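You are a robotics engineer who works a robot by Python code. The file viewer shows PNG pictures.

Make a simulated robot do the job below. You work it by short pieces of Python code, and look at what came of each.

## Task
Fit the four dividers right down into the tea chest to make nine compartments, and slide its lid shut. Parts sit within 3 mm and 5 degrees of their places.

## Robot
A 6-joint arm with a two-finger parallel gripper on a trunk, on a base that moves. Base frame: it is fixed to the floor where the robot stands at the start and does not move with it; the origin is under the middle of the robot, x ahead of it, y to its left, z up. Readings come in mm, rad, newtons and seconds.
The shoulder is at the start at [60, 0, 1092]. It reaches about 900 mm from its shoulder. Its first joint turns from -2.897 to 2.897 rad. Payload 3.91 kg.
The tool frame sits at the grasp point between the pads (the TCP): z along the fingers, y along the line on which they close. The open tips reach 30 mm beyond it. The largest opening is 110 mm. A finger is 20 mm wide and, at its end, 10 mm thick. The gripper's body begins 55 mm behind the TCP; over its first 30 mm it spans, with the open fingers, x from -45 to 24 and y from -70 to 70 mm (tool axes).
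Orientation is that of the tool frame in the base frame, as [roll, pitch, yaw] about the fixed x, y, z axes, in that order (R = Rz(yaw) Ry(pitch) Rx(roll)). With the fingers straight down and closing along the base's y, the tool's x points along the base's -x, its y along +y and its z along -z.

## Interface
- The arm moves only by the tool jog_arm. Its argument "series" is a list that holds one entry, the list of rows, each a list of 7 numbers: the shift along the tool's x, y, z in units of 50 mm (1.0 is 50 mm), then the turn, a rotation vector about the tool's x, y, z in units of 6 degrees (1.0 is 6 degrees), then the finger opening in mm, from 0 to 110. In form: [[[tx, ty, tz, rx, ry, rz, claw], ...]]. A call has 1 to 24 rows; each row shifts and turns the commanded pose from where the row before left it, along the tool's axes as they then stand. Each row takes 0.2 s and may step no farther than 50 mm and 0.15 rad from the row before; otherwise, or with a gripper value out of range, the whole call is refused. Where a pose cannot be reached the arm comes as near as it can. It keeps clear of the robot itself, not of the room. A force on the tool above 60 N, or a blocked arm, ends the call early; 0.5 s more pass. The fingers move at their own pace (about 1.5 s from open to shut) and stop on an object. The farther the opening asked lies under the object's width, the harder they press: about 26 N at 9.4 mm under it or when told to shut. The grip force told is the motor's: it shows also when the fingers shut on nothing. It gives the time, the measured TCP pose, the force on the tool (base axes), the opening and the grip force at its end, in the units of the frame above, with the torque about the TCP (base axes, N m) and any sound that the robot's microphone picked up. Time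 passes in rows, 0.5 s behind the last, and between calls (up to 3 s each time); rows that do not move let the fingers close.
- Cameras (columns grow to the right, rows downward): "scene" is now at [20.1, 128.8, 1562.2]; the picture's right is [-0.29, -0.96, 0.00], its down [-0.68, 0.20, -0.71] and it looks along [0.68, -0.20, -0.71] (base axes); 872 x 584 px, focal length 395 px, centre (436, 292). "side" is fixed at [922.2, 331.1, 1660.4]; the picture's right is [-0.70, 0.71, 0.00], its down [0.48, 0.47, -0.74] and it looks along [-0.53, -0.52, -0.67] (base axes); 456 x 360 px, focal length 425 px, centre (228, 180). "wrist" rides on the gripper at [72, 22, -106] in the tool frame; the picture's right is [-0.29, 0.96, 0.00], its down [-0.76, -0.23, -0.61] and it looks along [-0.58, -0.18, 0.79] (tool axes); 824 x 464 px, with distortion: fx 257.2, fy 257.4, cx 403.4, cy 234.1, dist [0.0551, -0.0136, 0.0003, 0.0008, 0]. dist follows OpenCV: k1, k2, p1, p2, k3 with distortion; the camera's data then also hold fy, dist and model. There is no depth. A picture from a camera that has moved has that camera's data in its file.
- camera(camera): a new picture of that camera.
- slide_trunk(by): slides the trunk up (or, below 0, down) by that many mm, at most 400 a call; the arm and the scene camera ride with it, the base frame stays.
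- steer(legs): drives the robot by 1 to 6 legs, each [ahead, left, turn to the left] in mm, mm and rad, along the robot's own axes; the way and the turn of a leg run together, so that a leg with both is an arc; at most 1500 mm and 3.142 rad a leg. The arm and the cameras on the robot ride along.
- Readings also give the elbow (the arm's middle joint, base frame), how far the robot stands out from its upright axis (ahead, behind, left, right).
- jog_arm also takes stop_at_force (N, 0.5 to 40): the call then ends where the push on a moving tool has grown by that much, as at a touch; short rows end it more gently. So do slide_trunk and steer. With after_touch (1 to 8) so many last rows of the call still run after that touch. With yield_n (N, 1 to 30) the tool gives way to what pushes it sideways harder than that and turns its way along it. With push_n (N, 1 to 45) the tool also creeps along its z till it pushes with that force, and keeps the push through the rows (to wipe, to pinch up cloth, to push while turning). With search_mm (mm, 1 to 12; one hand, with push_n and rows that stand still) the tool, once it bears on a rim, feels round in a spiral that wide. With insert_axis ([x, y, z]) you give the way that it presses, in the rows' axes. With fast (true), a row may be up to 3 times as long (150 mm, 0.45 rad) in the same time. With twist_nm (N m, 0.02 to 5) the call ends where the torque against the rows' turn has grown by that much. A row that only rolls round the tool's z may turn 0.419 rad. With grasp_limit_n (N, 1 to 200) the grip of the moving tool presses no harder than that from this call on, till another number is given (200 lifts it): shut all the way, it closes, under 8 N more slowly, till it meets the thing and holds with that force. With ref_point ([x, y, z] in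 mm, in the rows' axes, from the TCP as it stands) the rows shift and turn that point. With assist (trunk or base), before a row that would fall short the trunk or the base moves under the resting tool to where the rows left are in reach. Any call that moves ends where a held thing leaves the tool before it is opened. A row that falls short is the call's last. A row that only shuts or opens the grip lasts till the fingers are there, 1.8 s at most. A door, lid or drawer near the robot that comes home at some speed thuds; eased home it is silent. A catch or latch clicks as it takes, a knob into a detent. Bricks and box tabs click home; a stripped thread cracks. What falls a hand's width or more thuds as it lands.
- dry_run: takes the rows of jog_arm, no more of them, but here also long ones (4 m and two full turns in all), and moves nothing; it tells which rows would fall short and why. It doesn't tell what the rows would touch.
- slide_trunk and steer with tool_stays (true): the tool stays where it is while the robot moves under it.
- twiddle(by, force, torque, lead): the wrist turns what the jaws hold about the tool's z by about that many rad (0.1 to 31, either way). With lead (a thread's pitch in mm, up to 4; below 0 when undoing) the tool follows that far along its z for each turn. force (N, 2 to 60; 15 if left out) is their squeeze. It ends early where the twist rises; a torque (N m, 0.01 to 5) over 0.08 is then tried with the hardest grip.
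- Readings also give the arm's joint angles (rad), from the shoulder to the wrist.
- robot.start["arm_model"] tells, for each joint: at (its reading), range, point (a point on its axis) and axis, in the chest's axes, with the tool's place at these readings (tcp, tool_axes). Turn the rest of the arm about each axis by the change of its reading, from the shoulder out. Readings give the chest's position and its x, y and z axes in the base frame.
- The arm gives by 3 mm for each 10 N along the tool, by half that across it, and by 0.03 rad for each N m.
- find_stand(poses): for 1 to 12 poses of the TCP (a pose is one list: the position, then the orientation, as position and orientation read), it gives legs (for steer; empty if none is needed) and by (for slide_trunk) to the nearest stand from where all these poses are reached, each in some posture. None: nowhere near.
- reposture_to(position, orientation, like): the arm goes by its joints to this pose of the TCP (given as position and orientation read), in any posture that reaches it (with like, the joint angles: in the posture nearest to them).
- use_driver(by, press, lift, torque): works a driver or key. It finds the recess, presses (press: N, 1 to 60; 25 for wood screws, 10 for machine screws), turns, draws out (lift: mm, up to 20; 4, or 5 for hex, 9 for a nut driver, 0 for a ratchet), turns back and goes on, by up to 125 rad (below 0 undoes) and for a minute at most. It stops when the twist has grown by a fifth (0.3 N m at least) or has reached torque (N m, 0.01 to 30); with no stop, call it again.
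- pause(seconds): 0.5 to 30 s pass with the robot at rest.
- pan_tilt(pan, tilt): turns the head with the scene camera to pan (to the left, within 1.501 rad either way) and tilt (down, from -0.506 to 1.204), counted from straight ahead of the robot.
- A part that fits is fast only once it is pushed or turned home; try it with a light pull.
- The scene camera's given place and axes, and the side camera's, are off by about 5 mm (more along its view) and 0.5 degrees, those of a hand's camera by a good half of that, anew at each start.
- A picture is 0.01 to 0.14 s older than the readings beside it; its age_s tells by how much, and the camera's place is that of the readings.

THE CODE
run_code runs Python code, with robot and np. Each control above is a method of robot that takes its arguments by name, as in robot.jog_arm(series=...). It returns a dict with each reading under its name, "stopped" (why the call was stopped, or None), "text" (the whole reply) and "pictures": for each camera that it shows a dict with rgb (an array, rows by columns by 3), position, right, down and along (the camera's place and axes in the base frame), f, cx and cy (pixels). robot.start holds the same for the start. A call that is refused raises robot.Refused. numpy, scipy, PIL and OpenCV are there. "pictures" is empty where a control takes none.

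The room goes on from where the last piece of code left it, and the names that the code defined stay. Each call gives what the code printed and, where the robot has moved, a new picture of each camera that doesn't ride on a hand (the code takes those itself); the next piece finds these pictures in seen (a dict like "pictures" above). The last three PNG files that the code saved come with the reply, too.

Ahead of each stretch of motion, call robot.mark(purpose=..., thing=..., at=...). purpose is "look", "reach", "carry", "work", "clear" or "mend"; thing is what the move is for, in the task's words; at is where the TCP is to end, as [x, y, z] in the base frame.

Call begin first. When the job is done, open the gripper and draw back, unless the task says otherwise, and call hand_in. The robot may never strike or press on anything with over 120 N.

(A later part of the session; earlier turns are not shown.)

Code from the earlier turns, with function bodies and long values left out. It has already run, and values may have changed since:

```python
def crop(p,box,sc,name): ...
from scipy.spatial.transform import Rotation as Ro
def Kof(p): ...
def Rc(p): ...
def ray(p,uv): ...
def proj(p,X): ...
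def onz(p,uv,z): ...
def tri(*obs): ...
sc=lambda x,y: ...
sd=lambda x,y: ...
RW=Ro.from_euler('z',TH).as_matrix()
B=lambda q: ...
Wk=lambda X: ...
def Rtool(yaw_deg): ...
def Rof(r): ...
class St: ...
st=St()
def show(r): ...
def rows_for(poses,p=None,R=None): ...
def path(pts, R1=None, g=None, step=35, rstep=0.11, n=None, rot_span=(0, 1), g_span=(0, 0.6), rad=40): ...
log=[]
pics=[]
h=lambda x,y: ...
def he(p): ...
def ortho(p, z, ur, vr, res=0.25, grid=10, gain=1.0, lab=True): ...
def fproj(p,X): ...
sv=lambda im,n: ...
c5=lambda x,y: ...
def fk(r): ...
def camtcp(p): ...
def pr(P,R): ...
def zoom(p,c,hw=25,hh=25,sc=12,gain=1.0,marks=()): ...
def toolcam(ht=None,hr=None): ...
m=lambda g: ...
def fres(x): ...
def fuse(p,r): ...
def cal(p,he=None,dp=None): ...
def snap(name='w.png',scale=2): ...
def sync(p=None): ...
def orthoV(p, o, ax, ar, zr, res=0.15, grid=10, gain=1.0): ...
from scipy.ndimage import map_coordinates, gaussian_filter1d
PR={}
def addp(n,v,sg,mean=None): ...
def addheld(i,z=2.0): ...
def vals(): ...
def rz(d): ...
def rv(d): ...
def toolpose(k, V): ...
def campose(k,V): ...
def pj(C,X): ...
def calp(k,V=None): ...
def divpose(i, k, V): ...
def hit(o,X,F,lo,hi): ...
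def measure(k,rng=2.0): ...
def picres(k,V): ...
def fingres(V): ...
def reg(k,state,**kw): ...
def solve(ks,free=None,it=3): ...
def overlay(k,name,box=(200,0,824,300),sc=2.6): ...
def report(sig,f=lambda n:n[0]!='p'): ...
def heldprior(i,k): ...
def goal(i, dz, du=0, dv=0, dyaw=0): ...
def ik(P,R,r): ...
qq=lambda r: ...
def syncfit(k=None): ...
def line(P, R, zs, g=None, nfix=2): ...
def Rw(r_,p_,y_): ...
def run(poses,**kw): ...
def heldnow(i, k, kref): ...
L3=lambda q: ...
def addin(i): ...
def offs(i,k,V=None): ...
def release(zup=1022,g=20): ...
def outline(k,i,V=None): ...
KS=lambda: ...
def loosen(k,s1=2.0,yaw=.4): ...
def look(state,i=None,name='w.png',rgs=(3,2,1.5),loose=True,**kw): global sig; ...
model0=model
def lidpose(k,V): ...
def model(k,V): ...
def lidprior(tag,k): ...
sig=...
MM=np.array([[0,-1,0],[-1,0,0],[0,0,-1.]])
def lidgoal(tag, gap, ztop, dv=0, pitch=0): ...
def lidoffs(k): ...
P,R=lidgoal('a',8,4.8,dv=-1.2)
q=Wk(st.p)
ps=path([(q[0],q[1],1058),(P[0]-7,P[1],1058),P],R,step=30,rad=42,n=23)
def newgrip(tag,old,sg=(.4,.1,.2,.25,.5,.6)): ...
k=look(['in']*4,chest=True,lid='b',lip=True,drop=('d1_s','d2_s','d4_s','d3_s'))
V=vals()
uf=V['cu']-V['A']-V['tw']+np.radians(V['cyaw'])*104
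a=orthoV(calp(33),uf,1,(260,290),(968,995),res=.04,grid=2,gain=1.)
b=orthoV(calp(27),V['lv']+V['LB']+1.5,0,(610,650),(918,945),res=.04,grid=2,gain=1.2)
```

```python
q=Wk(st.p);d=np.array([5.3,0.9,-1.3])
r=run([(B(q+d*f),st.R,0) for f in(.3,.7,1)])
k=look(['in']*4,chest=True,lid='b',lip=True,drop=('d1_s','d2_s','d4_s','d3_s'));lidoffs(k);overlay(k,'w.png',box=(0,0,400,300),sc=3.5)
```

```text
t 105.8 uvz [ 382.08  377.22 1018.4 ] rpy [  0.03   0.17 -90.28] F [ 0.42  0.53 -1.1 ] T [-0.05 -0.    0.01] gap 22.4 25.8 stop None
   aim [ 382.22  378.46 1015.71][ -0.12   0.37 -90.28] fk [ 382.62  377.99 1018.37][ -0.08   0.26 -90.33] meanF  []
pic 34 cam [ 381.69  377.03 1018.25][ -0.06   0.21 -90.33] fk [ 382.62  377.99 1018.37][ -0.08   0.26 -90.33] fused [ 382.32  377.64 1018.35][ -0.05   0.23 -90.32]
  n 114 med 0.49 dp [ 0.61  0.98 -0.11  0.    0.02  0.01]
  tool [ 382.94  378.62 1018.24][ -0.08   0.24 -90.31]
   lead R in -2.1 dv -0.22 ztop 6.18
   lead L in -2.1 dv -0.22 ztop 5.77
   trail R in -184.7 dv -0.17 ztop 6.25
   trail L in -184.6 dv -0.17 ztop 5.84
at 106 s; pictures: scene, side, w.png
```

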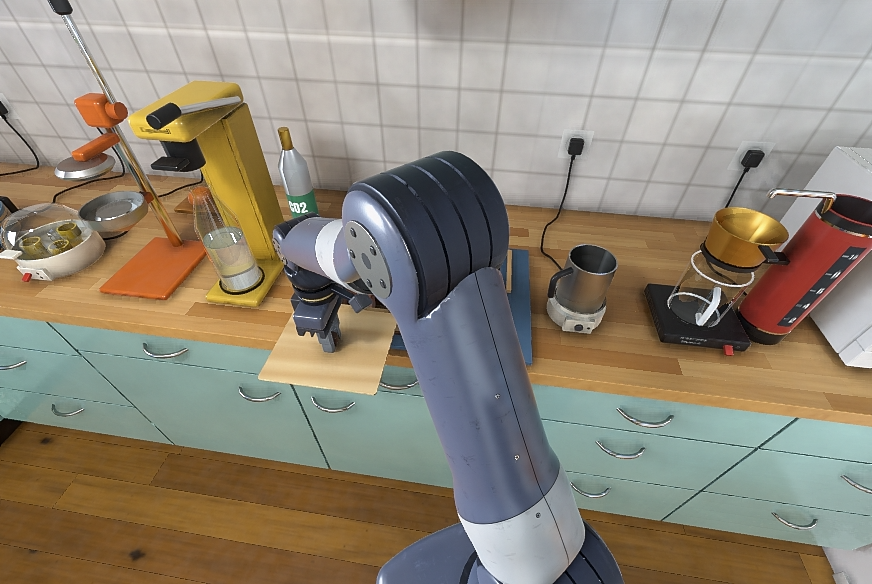

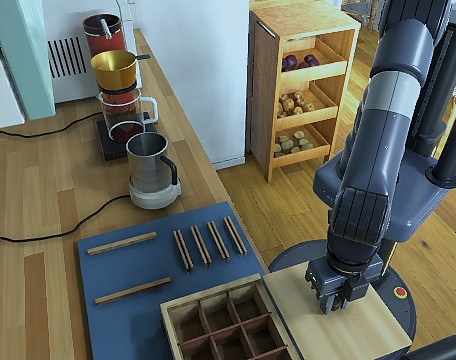

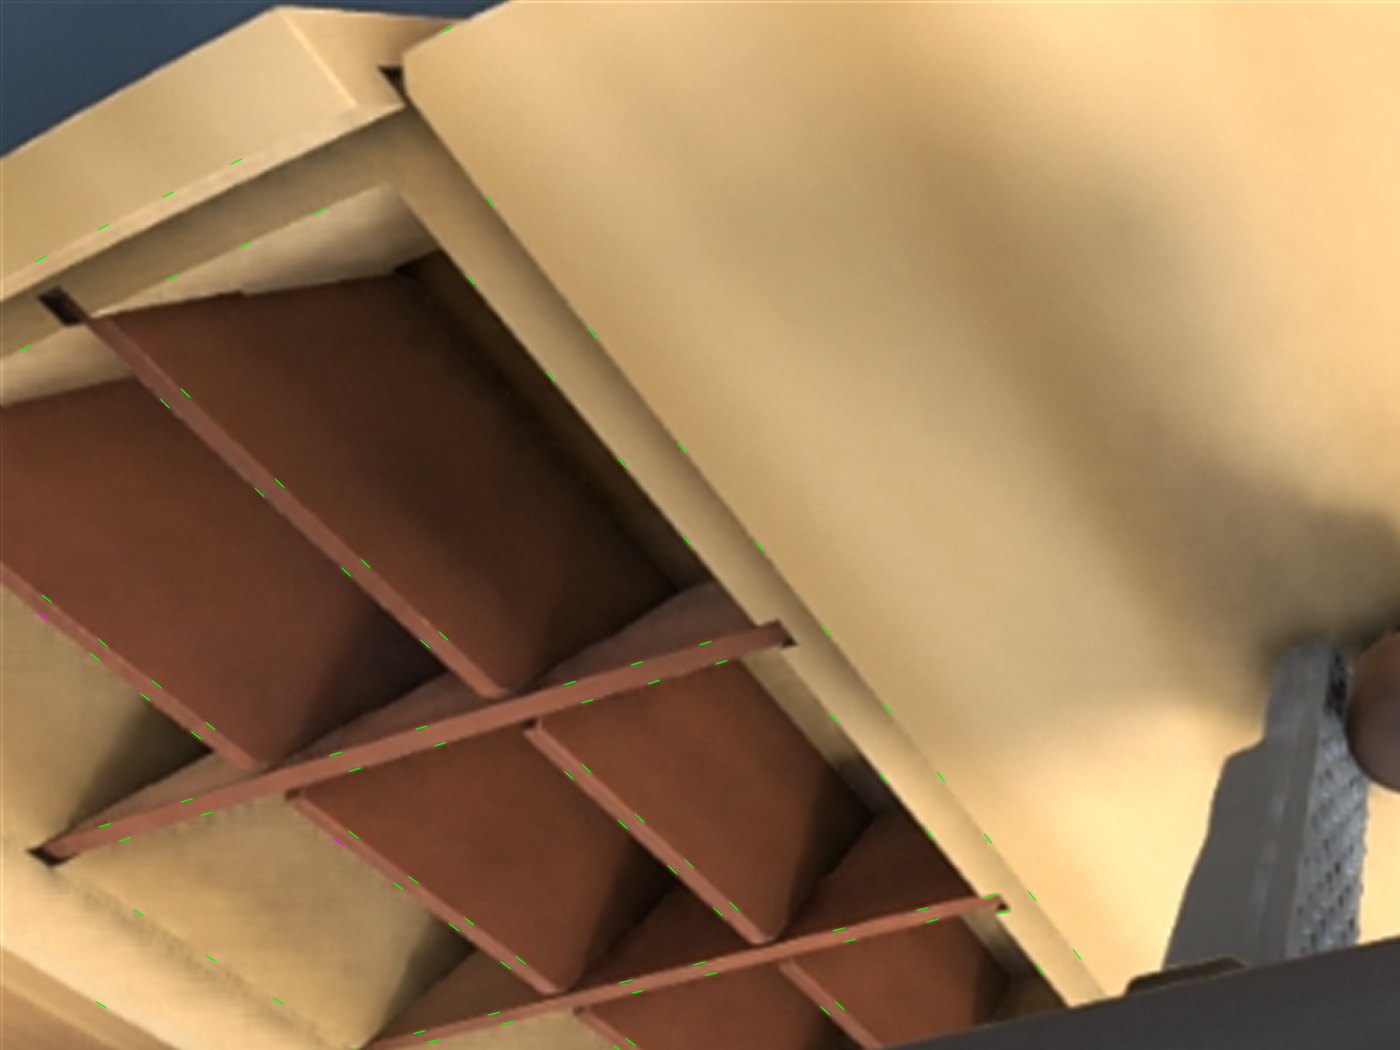

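```python
q=Wk(st.p);d=np.array([2.2,0.1,-0.4])
r=run([(B(q+d*f),st.R,0) for f in(.35,.7,1)],stop_at_force=4)
k=look(['in']*4,chest=True,lid='b',lip=True,drop=('d1_s','d2_s','d4_s','d3_s'));lidoffs(k);overlay(k,'w.png',box=(0,0,400,300),sc=3.5)
print([l[2]['joint angles'] for l in log[-3:]])
```

```text
t 106.7 uvz [ 385.17  379.1  1016.1 ] rpy [  0.15   0.29 -90.28] F [ 0.77  0.25 -1.1 ] T [-0.03 -0.03 -0.02] gap 22.4 26.5 stop None
   aim [ 384.42  378.56 1015.31][ -0.12   0.37 -90.28] fk [ 384.48  378.7  1017.4 ][ -0.04   0.3  -90.27] meanF  []
pic 35 cam [ 383.18  377.72 1016.71][ -0.04   0.18 -90.37] fk [ 384.48  378.7  1017.4 ][ -0.04   0.3  -90.27] fused [ 384.36  378.58 1017.  ][ -0.     0.28 -90.29]
  n 112 med 0.47 dp [ 0.81  0.59  0.05 -0.02  0.04 -0.02]
  tool [ 385.17  379.18 1017.05][ -0.04   0.25 -90.31]
   lead R in 0.1 dv 0.36 ztop 4.99
   lead L in 0.1 dv 0.36 ztop 4.61
   trail R in -182.4 dv 0.39 ztop 4.99
   trail L in -182.4 dv 0.39 ztop 4.61
[[-0.389, 0.63, 0.0, 1.414, 0.005, 1.094, -0.744], [-0.382, 0.639, 0.0, 1.398, 0.005, 1.101, -0.749], [-0.38, 0.644, 0.0, 1.393, 0.005, 1.1, -0.752]]
at 107 s; pictures: scene, side, w.png
```

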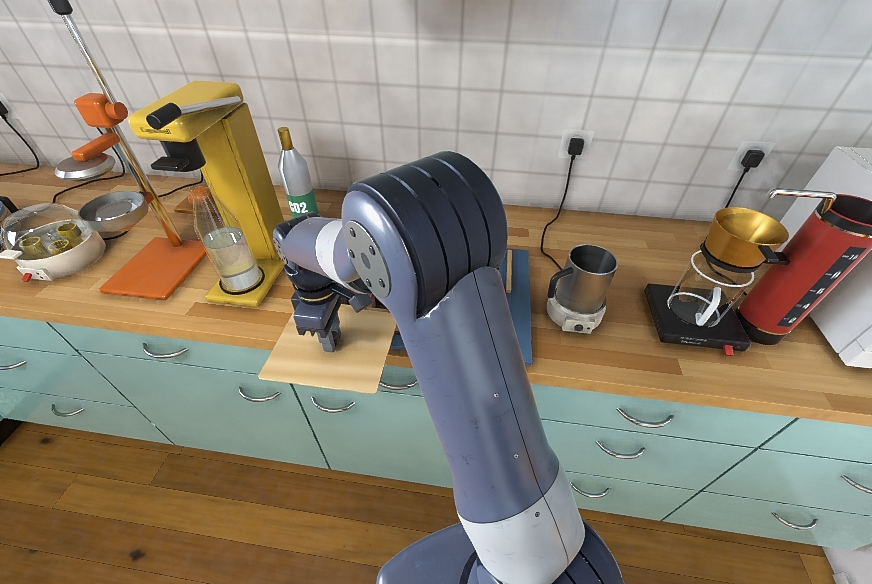

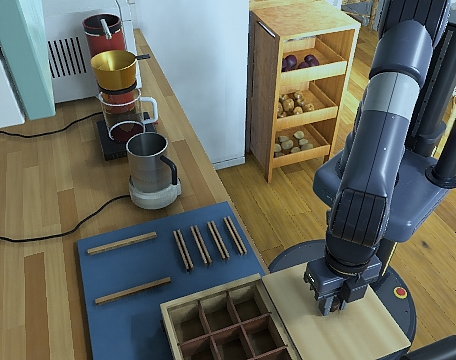

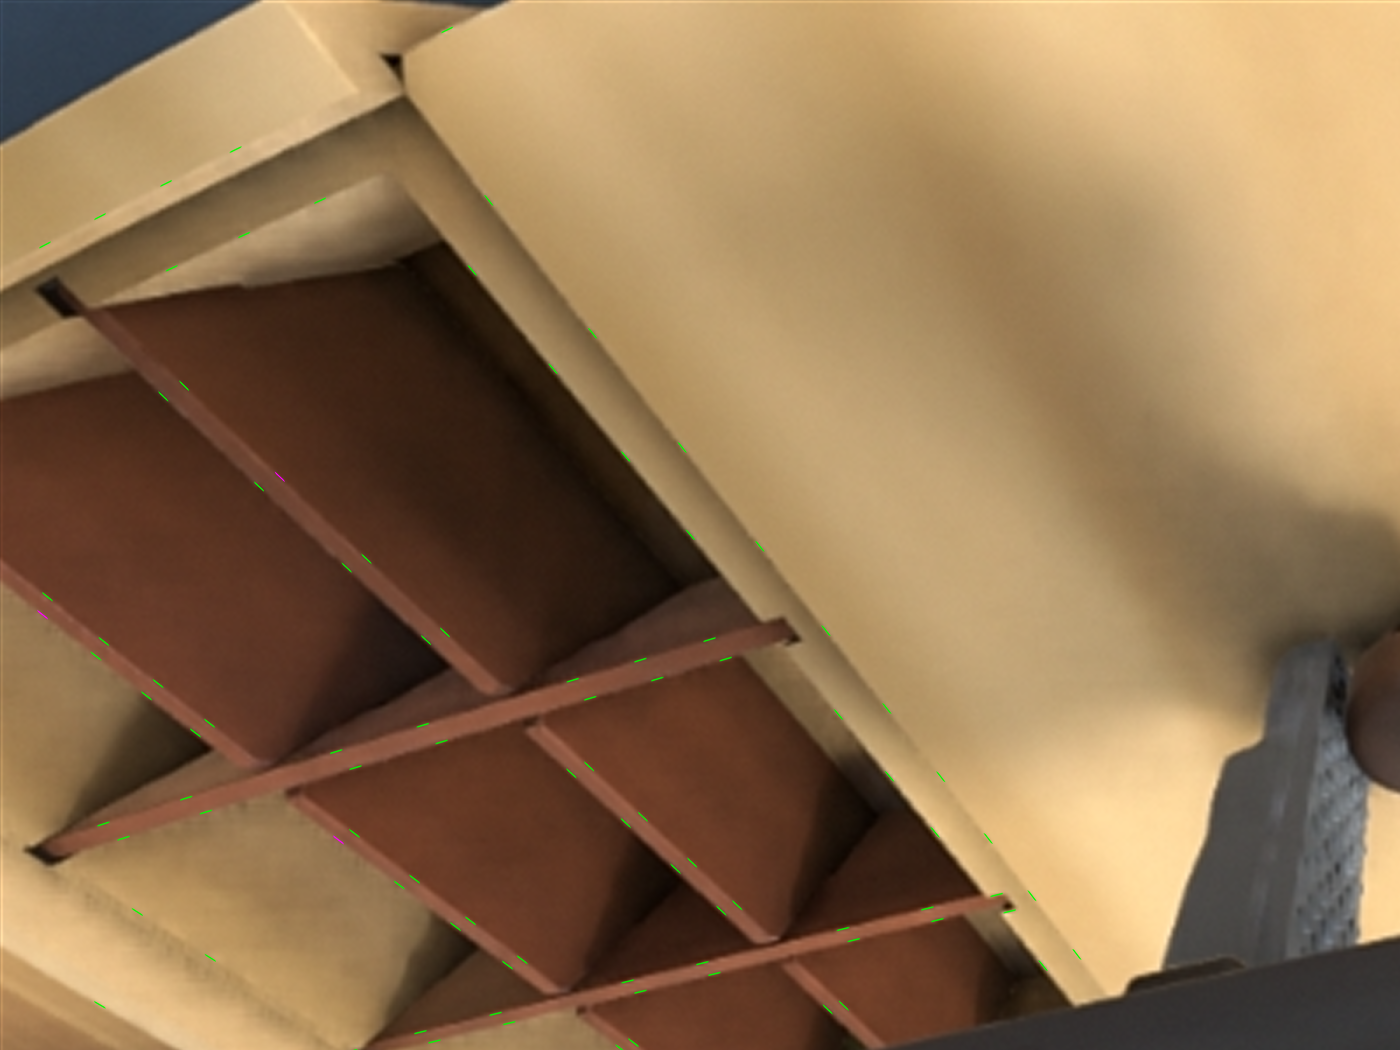

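```python
q=Wk(st.p)
robot.mark(purpose='work',thing='slide the lid shut',at=L3((567.5,377.3,1016.5)))
ds=[(0.4,-.1,-.4),(1.0,-.2,-.6),(1.8,-.25,-.7),(2.8,-.3,-.7),(4,-.3,-.6),(6,-.3,-.5),(9,-.3,-.3),(13,-.3,-.1),(17,-.35,0)]
r=run([(B(q+d),st.R,0) for d in ds],stop_at_force=6)
newgrip('c','b')
k=look(['in']*4,chest=True,lid='c',lip=True,drop=('d1_s','d2_s','d4_s','d3_s'));lidoffs(k);overlay(k,'w.png',box=(0,0,400,300),sc=3.5);report(sig,lambda n:n[:2]=='gc')
```

```text
t 108.9 uvz [ 401.71  378.42 1016.2 ] rpy [  0.03   0.29 -90.28] F [-0.22 -1.43 -1.9 ] T [-0.    0.03  0.03] gap 22.4 25.6 stop None
   aim [ 401.42  378.21 1015.31][ -0.12   0.37 -90.28] fk [ 401.95  378.41 1017.01][  0.01   0.35 -90.33] meanF  []
pic 36 cam [ 401.41  377.66 1015.94][ -0.16   0.16 -90.28] fk [ 401.95  378.41 1017.01][  0.01   0.35 -90.33] fused [ 401.79  378.26 1016.63][ -0.02   0.3  -90.31]
  n 99 med 0.39 dp [ 0.04  0.51 -0.3  -0.04  0.06 -0.01]
  tool [ 401.84  378.77 1016.33][ -0.08   0.26 -90.31]
   lead R in 16.5 dv -0.02 ztop 3.76
   lead L in 16.7 dv -0.02 ztop 3.69
   trail R in -165.9 dv 0.16 ztop 4.41
   trail L in -165.7 dv 0.16 ztop 4.34
gcx=0.37(0.40) gcy=-0.13(0.10) gcz=16.60(0.14) gcrx=-0.12(0.09) gcry=0.28(0.07) gcrz=-0.00(0.07)
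at 109 s; pictures: scene, side, w.png
```

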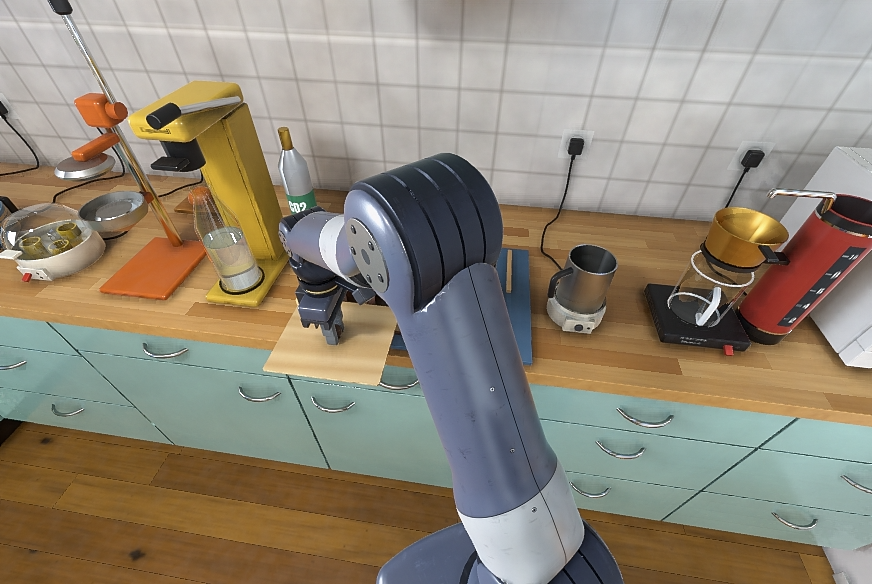

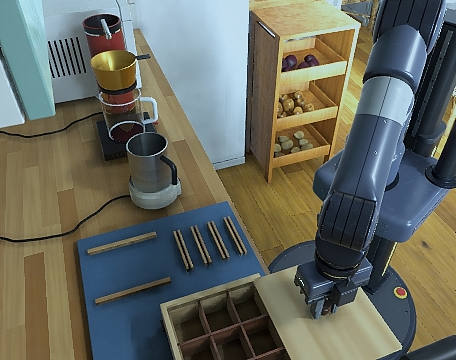

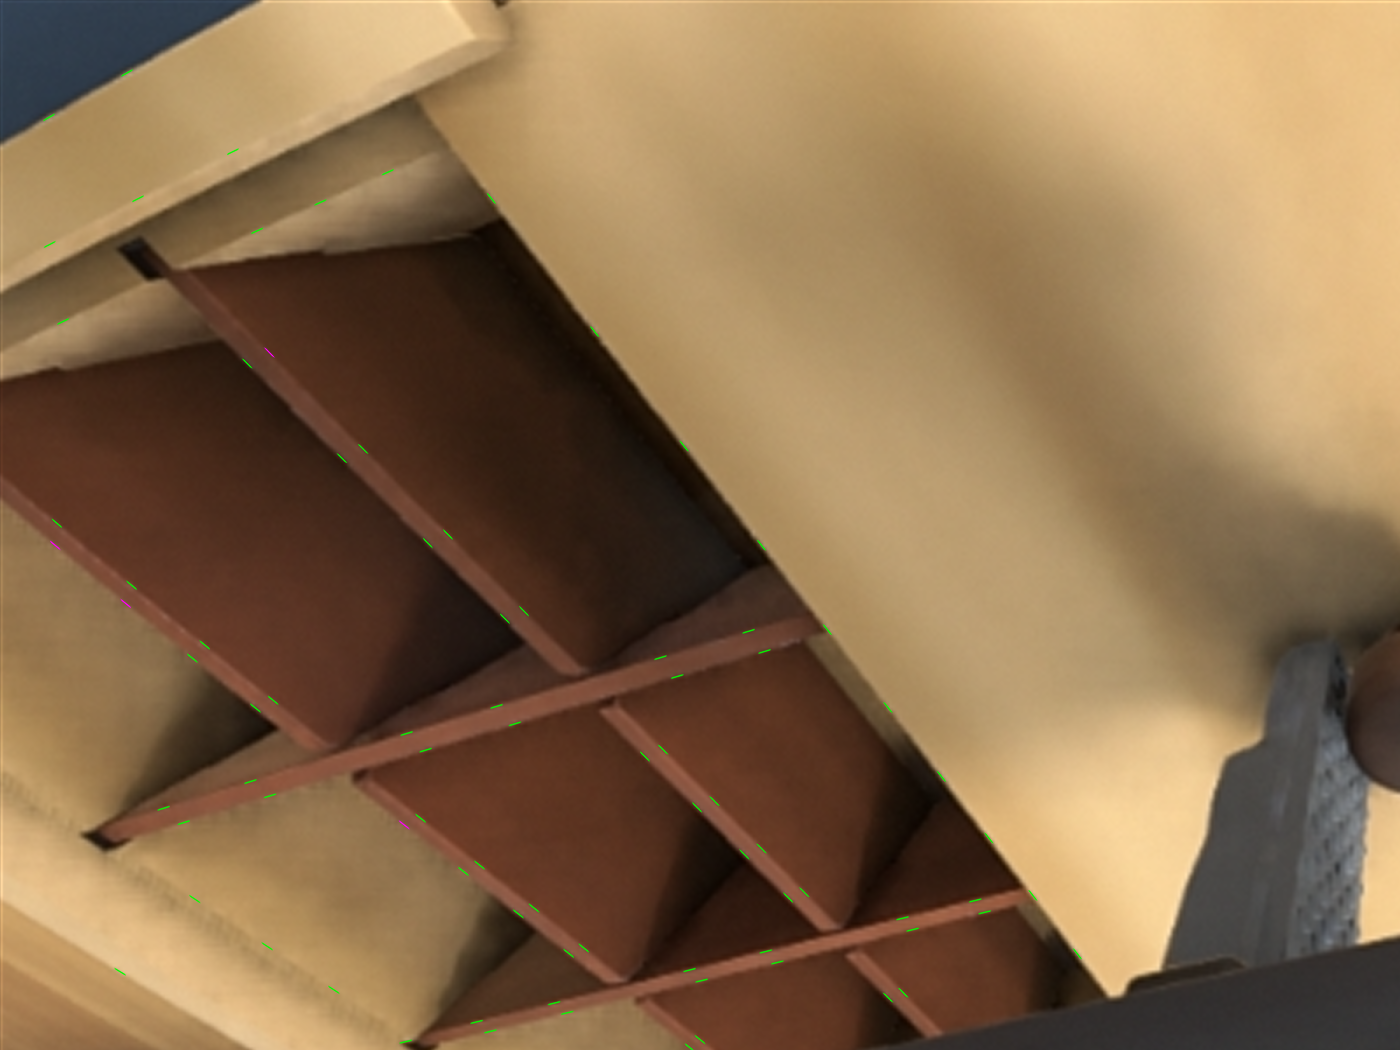

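```python
q=Wk(st.p)
us=np.r_[np.linspace(q[0]+5,559,16),562.5,565,566.5,567.7,568.7,569.5,570.2]
ps=[(B((u,q[1]-0.25-0.0048*(u-q[0]),q[2]+0.8*min(1,(u-q[0])/120))),st.R,0) for u in us]
r=run(ps,stop_at_force=9)
print(r['text'])
snap()
```

```text
t 117.0 uvz [ 569.96  377.99 1017.  ] rpy [ -0.55   0.29 -90.28] F [-5.13 -1.07 -4.4 ] T [-0.02  0.22 -0.03] gap 22.4 26.0 stop None
   aim [ 570.2   377.15 1016.11][ -0.12   0.37 -90.28] fk [ 568.48  378.22 1016.55][ -0.6    0.18 -90.28] meanF  []
time_s: 117.0
position: [676.3, 101.7, 1017.0]
orientation: [3.132, 0.005, -2.012]
contact_force: [-5.1, 1.2, -4.4]
ft_torque: [0.08, 0.21, -0.03]
finger_gap: 22.4
finger_force: 26.0
joint angles: [-0.161, 1.028, 0.0, 0.702, 0.009, 1.417, -0.97]
elbow: [351.0, 47.4, 1309.9]
joints allow a turn about the tool's z of: [3.84, -1.92]
trunk travel left (down, up): [-532.0, 58.0]
robot x, y, heading: [0.7, 1.7, -0.0]
stands out: [737.0, 296.0, 296.0, 296.0]
chest position: [1.3, 1.2, 1091.5]
chest axes: [[1.0, 0.0001, -0.0012], [-0.0001, 1.0, -0.0008], [0.0012, 0.0008, 1.0]]
head pan, tilt: [-0.293, 0.785]
pic 37 cam [ 569.13  376.74 1015.47][ -0.54   0.21 -90.39] fk [ 568.48  378.22 1016.55][ -0.6    0.18 -90.28] fused [ 568.9   377.88 1016.42][ -0.57   0.21 -90.3 ]
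at 117 s; pictures: scene, side, w.png
```

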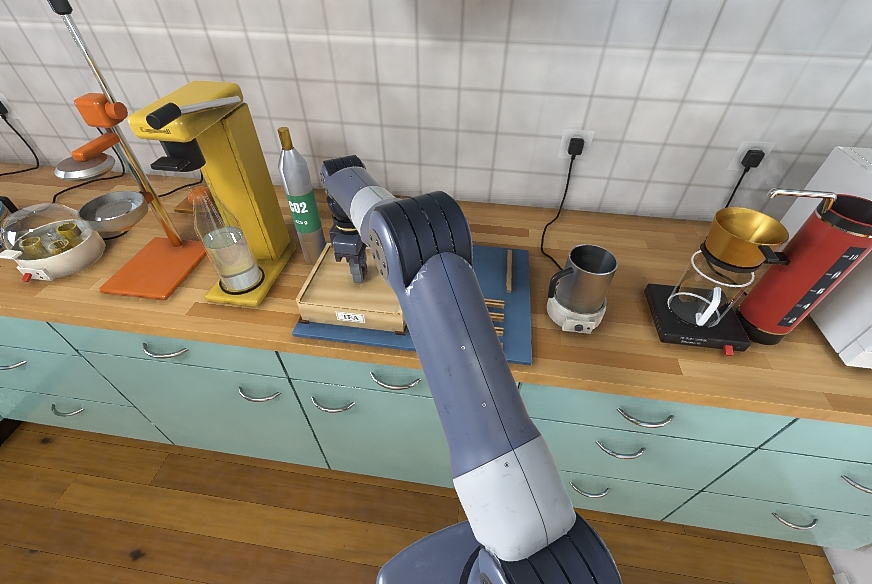

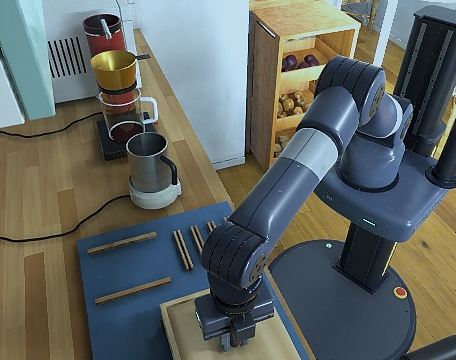

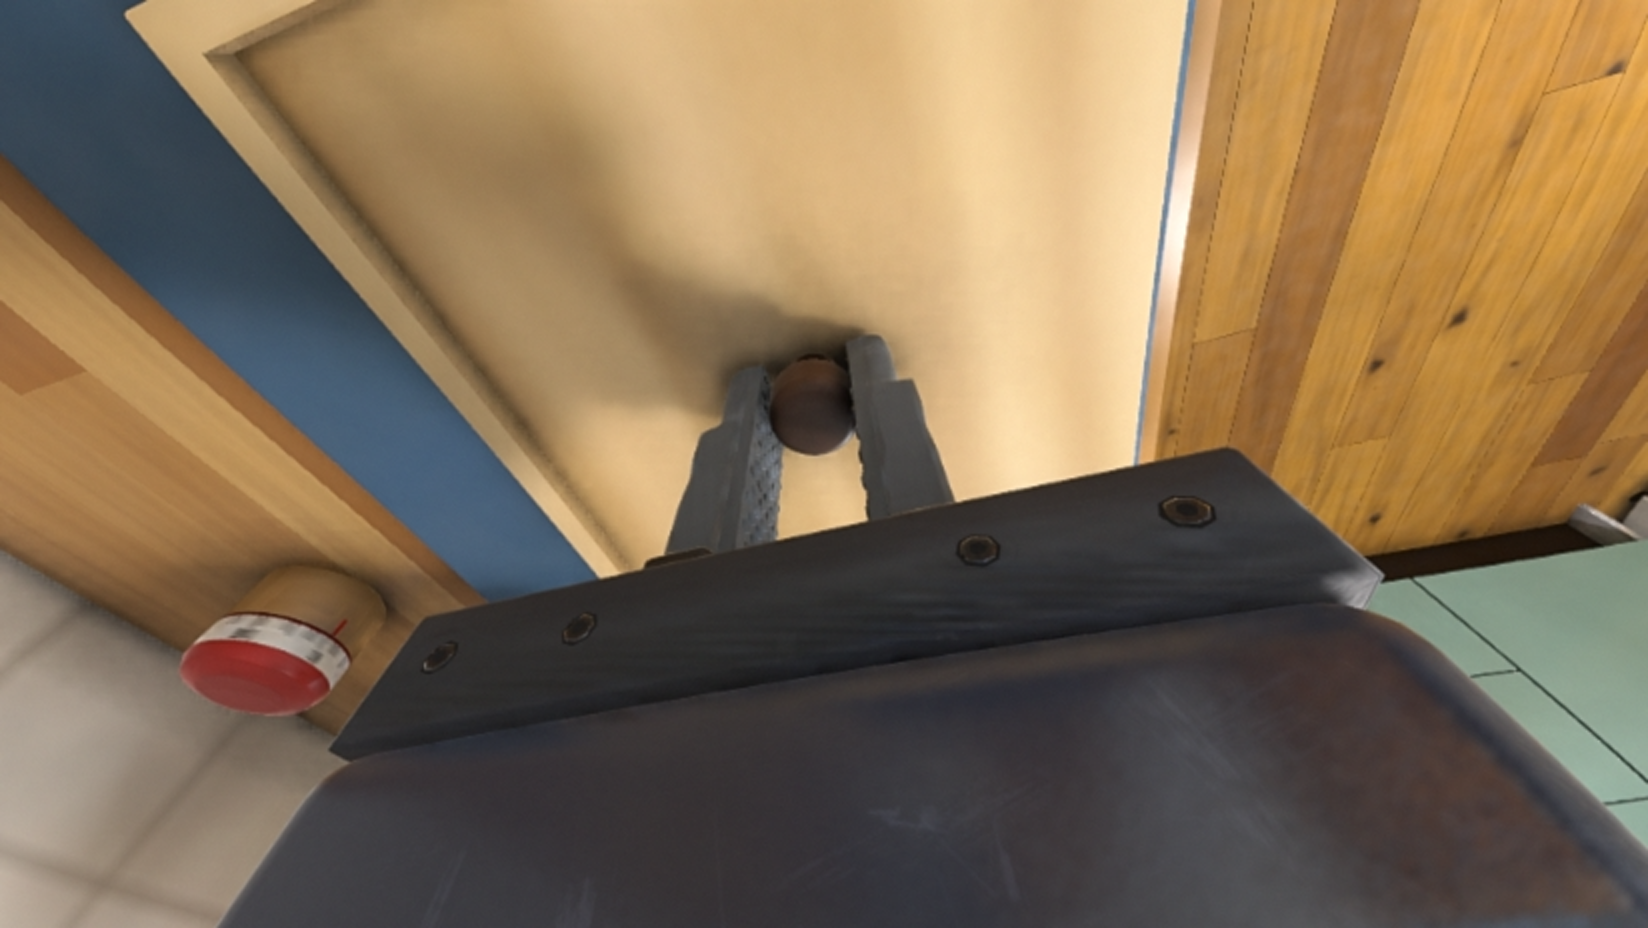

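```python
k=37;reg(k,[None]*4);pics[k]['meas']=[];V=vals()
sv(np.hstack([ortho(calp(k),V['cz']+4.3,(645,680),(260,310),res=.07,grid=2),ortho(calp(k),V['cz']+V['ht'],(645,680),(260,310),res=.07,grid=2)]),'a.png')
def edge_u(p,z,u0,vr):
    us=np.arange(u0-4,u0+4,.05);vs=np.linspace(*vr,60);U,Vv=np.meshgrid(us,vs);uv=fproj(p,np.stack([U,Vv,np.full_like(U,z)],-1).reshape(-1,3)@RW.T)
    lin=(p['rgb'][...,0]/255.)**2.2;pf=map_coordinates(lin,[uv[:,1],uv[:,0]],order=1).reshape(60,-1).mean(0);return us,gaussian_filter1d(pf,6,order=1)
us,g=edge_u(calp(k),V['cz']+V['ht'],668,(340,420));ub=us[np.argmin(g)]
us,g=edge_u(calp(k),V['cz']+4.5,477,(340,420));ut=us[np.argmax(g)]
print('chest back outer',ub,'-> front face',ub-2*(V['A']+V['tw']),'back rim inner',ub-V['tw']+V['lp'],'lid trailing',ut,'lid leading',ut+2*V['LA'])
crop(seen['scene'],(285,235,425,345),9,'b.png')
```

```text
chest back outer 668.0499999999963 -> front face 477.1757646873839 back rim inner 659.3277526238163 lid trailing 477.60000000000105 lid leading 660.0476197072976
at 117 s; pictures: a.png, b.png
```

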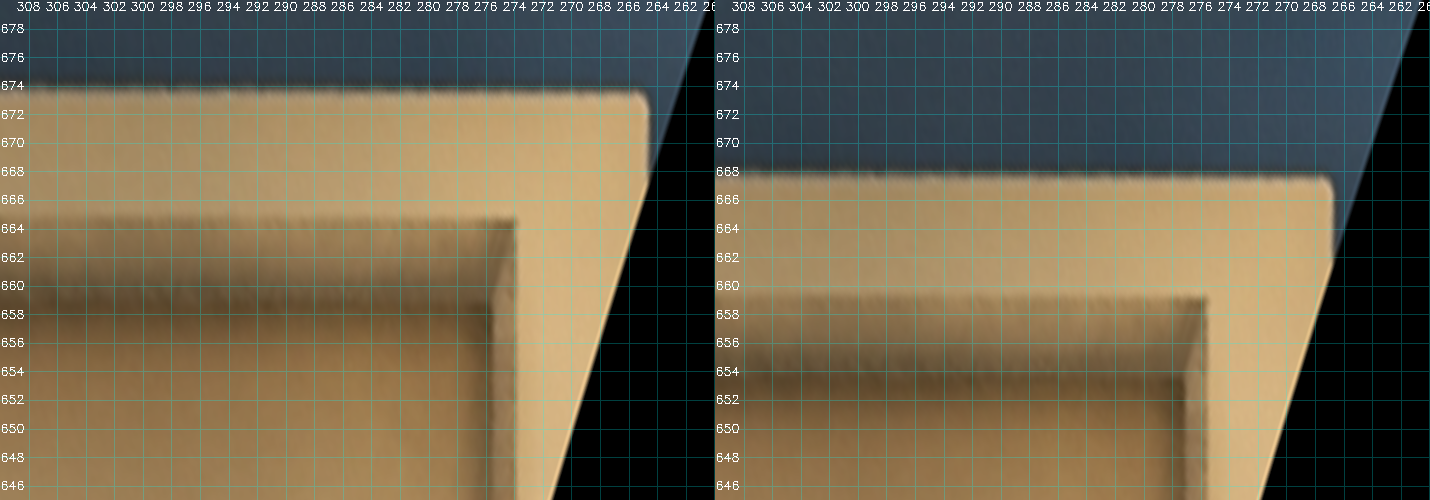

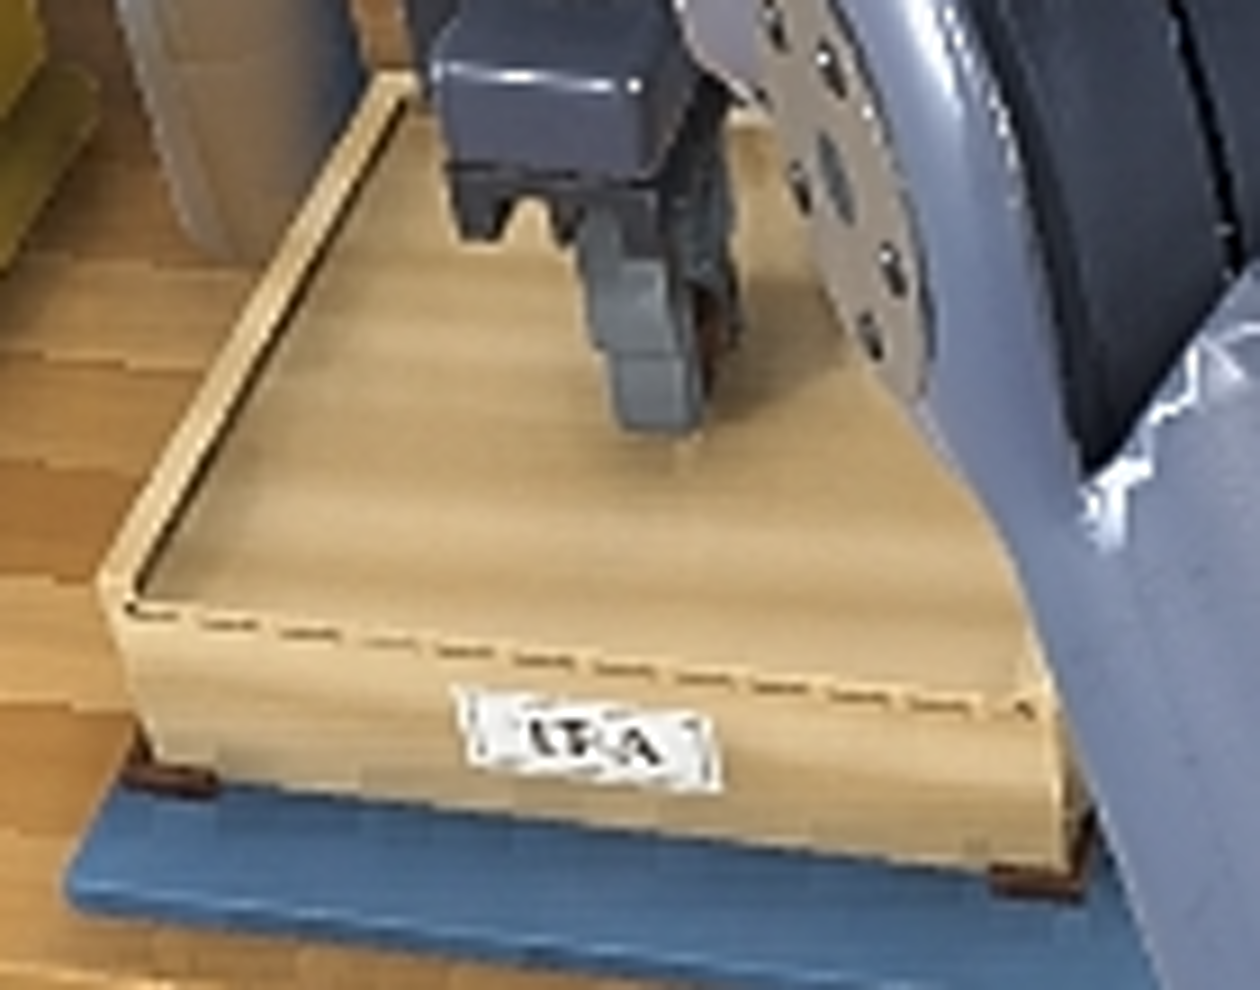

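```python
q=Wk(st.p)
robot.mark(purpose='clear',thing='lid',at=L3((490,325,1170)))
p0=st.p.copy();ps=[(B((569.2,q[1],q[2])),st.R,55)]*3
st.p=ps[0][0].copy();st.g=55
ps+=path([(569.2,q[1],1085),(490,325,1170)],st.R,g=55,step=32,rad=35)
st.p=p0
r=run(ps)
snap();k=len(pics)-1;reg(k,[None]*4);pics[k]['meas']=[];V=vals()
sv(ortho(calp(k),V['cz']+4,(460,690),(250,505),res=.22,grid=10),'a.png')
S1=robot.camera(camera='scene')['pictures']['scene'];crop(S1,(270,215,450,355),7,'b.png')
```

```text
t 119.8 uvz [ 488.96  323.34 1169.  ] rpy [ -0.09   0.17 -90.34] F [ 0.53 -0.42 -1.  ] T [-0.01 -0.03  0.  ] gap 54.8 0.0 stop None
   aim [ 490.  325. 1170.][ -0.12   0.37 -90.28] fk [ 489.71  323.65 1170.34][  0.04   0.21 -90.2 ] meanF  []
pic 38 cam [ 490.33  322.83 1169.25][ -0.    0.2 -90.3] fk [ 489.71  323.65 1170.34][  0.04   0.21 -90.2 ] fused [ 489.69  323.43 1169.85][  0.     0.2  -90.25]
at 120 s; pictures: scene, side, w.png, a.png, b.png
```

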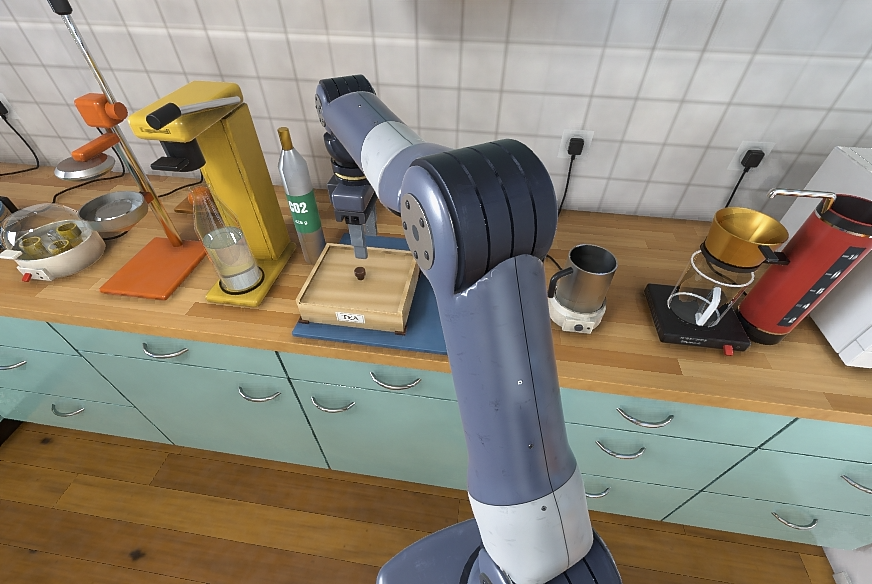

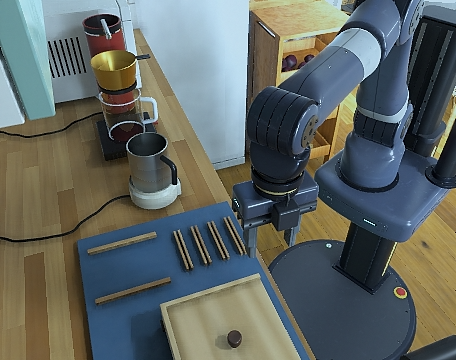

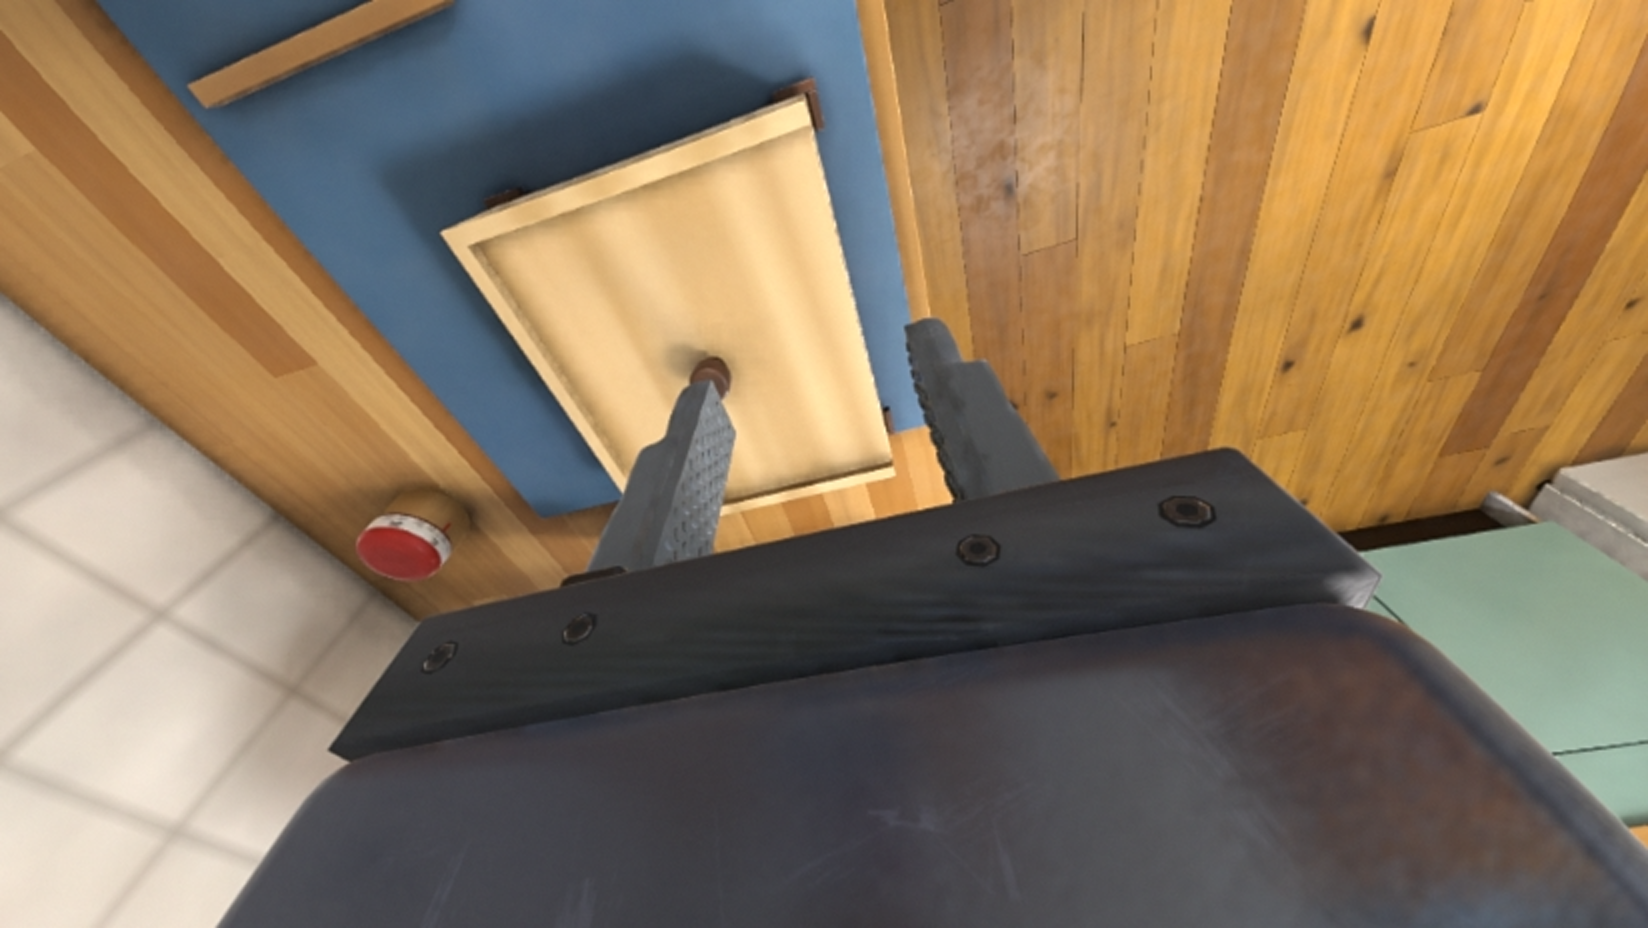

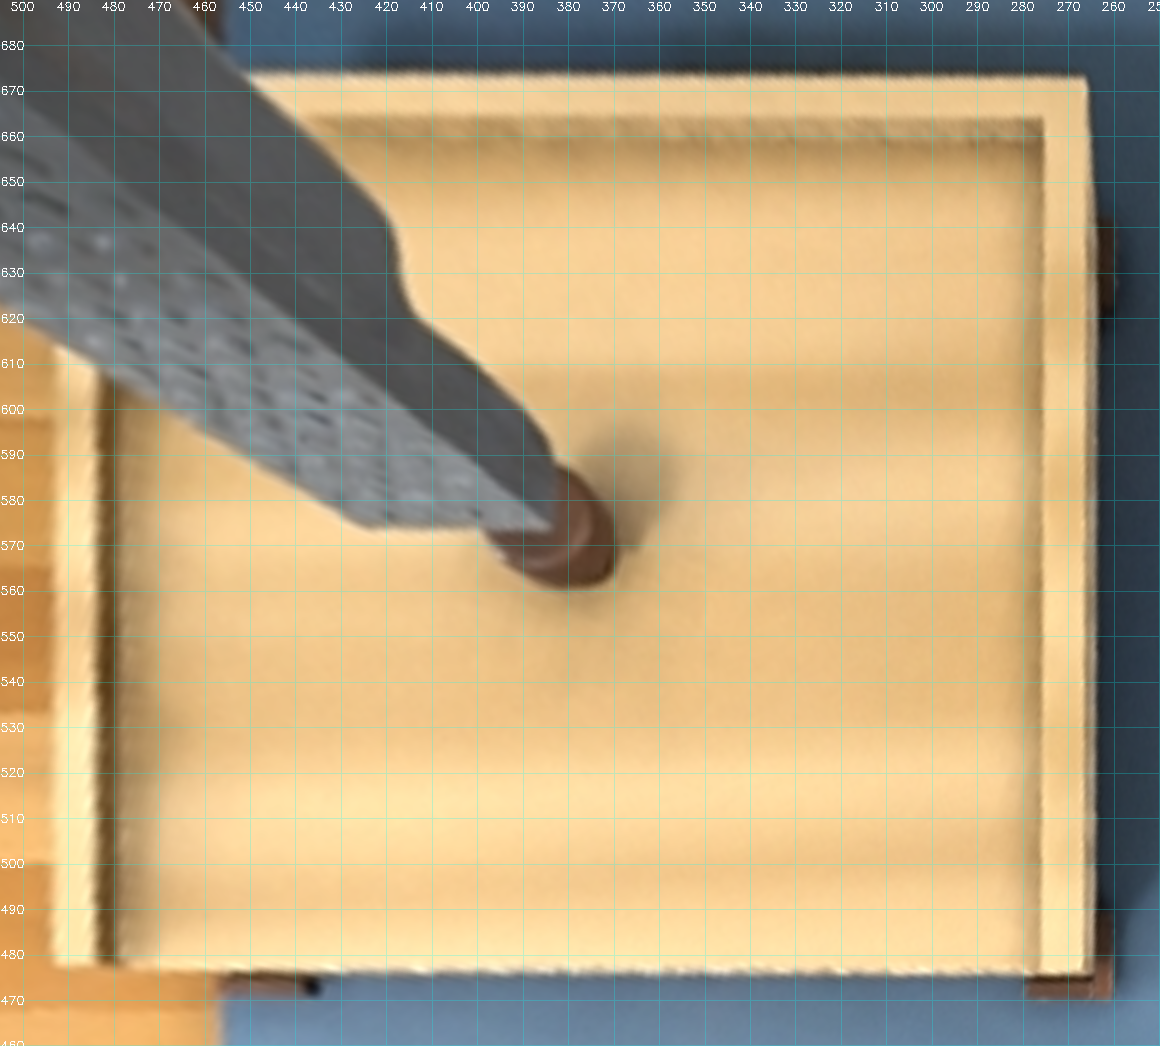

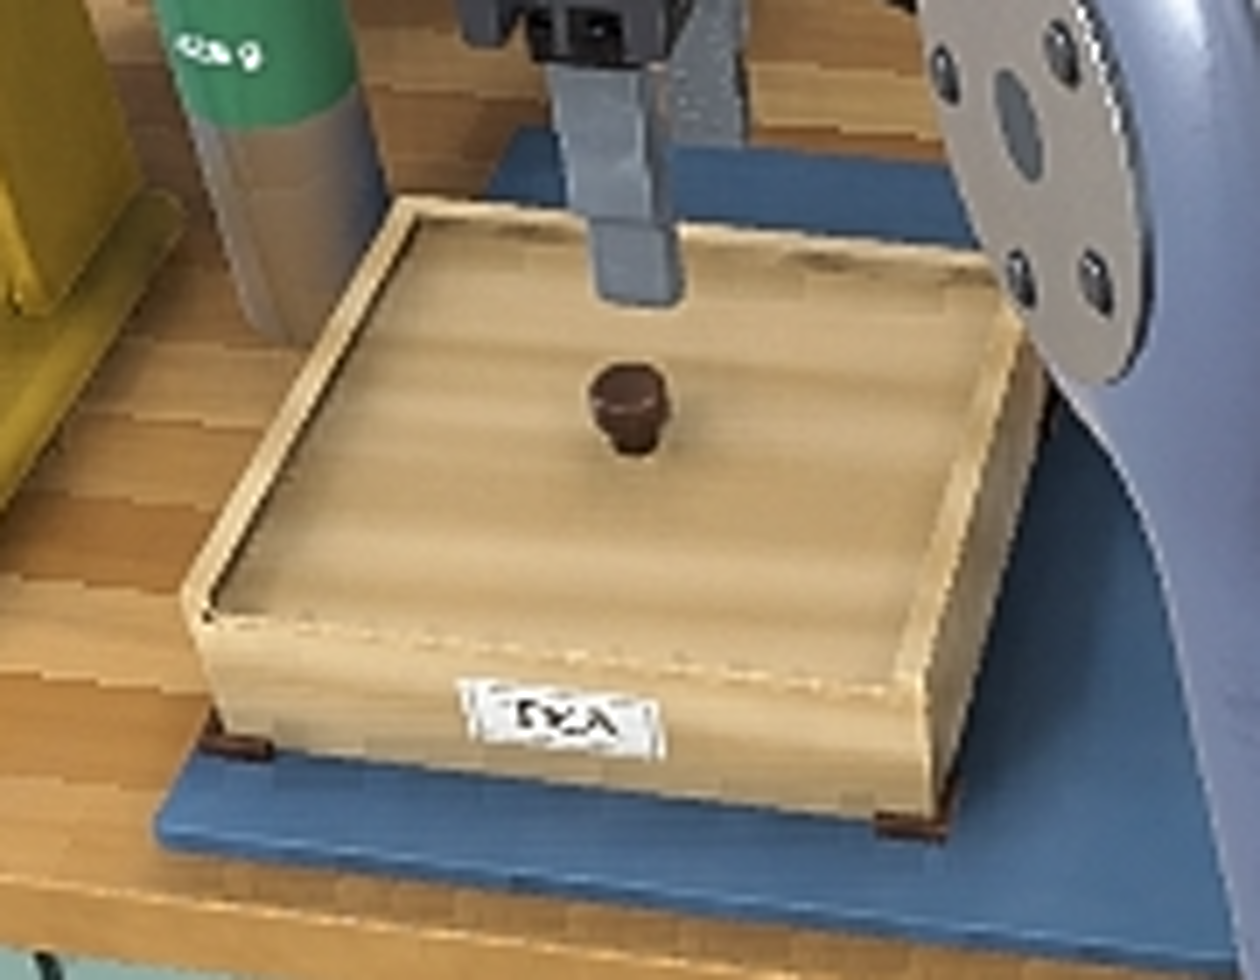

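Request:
hand_in()

```text
Handed in.
```

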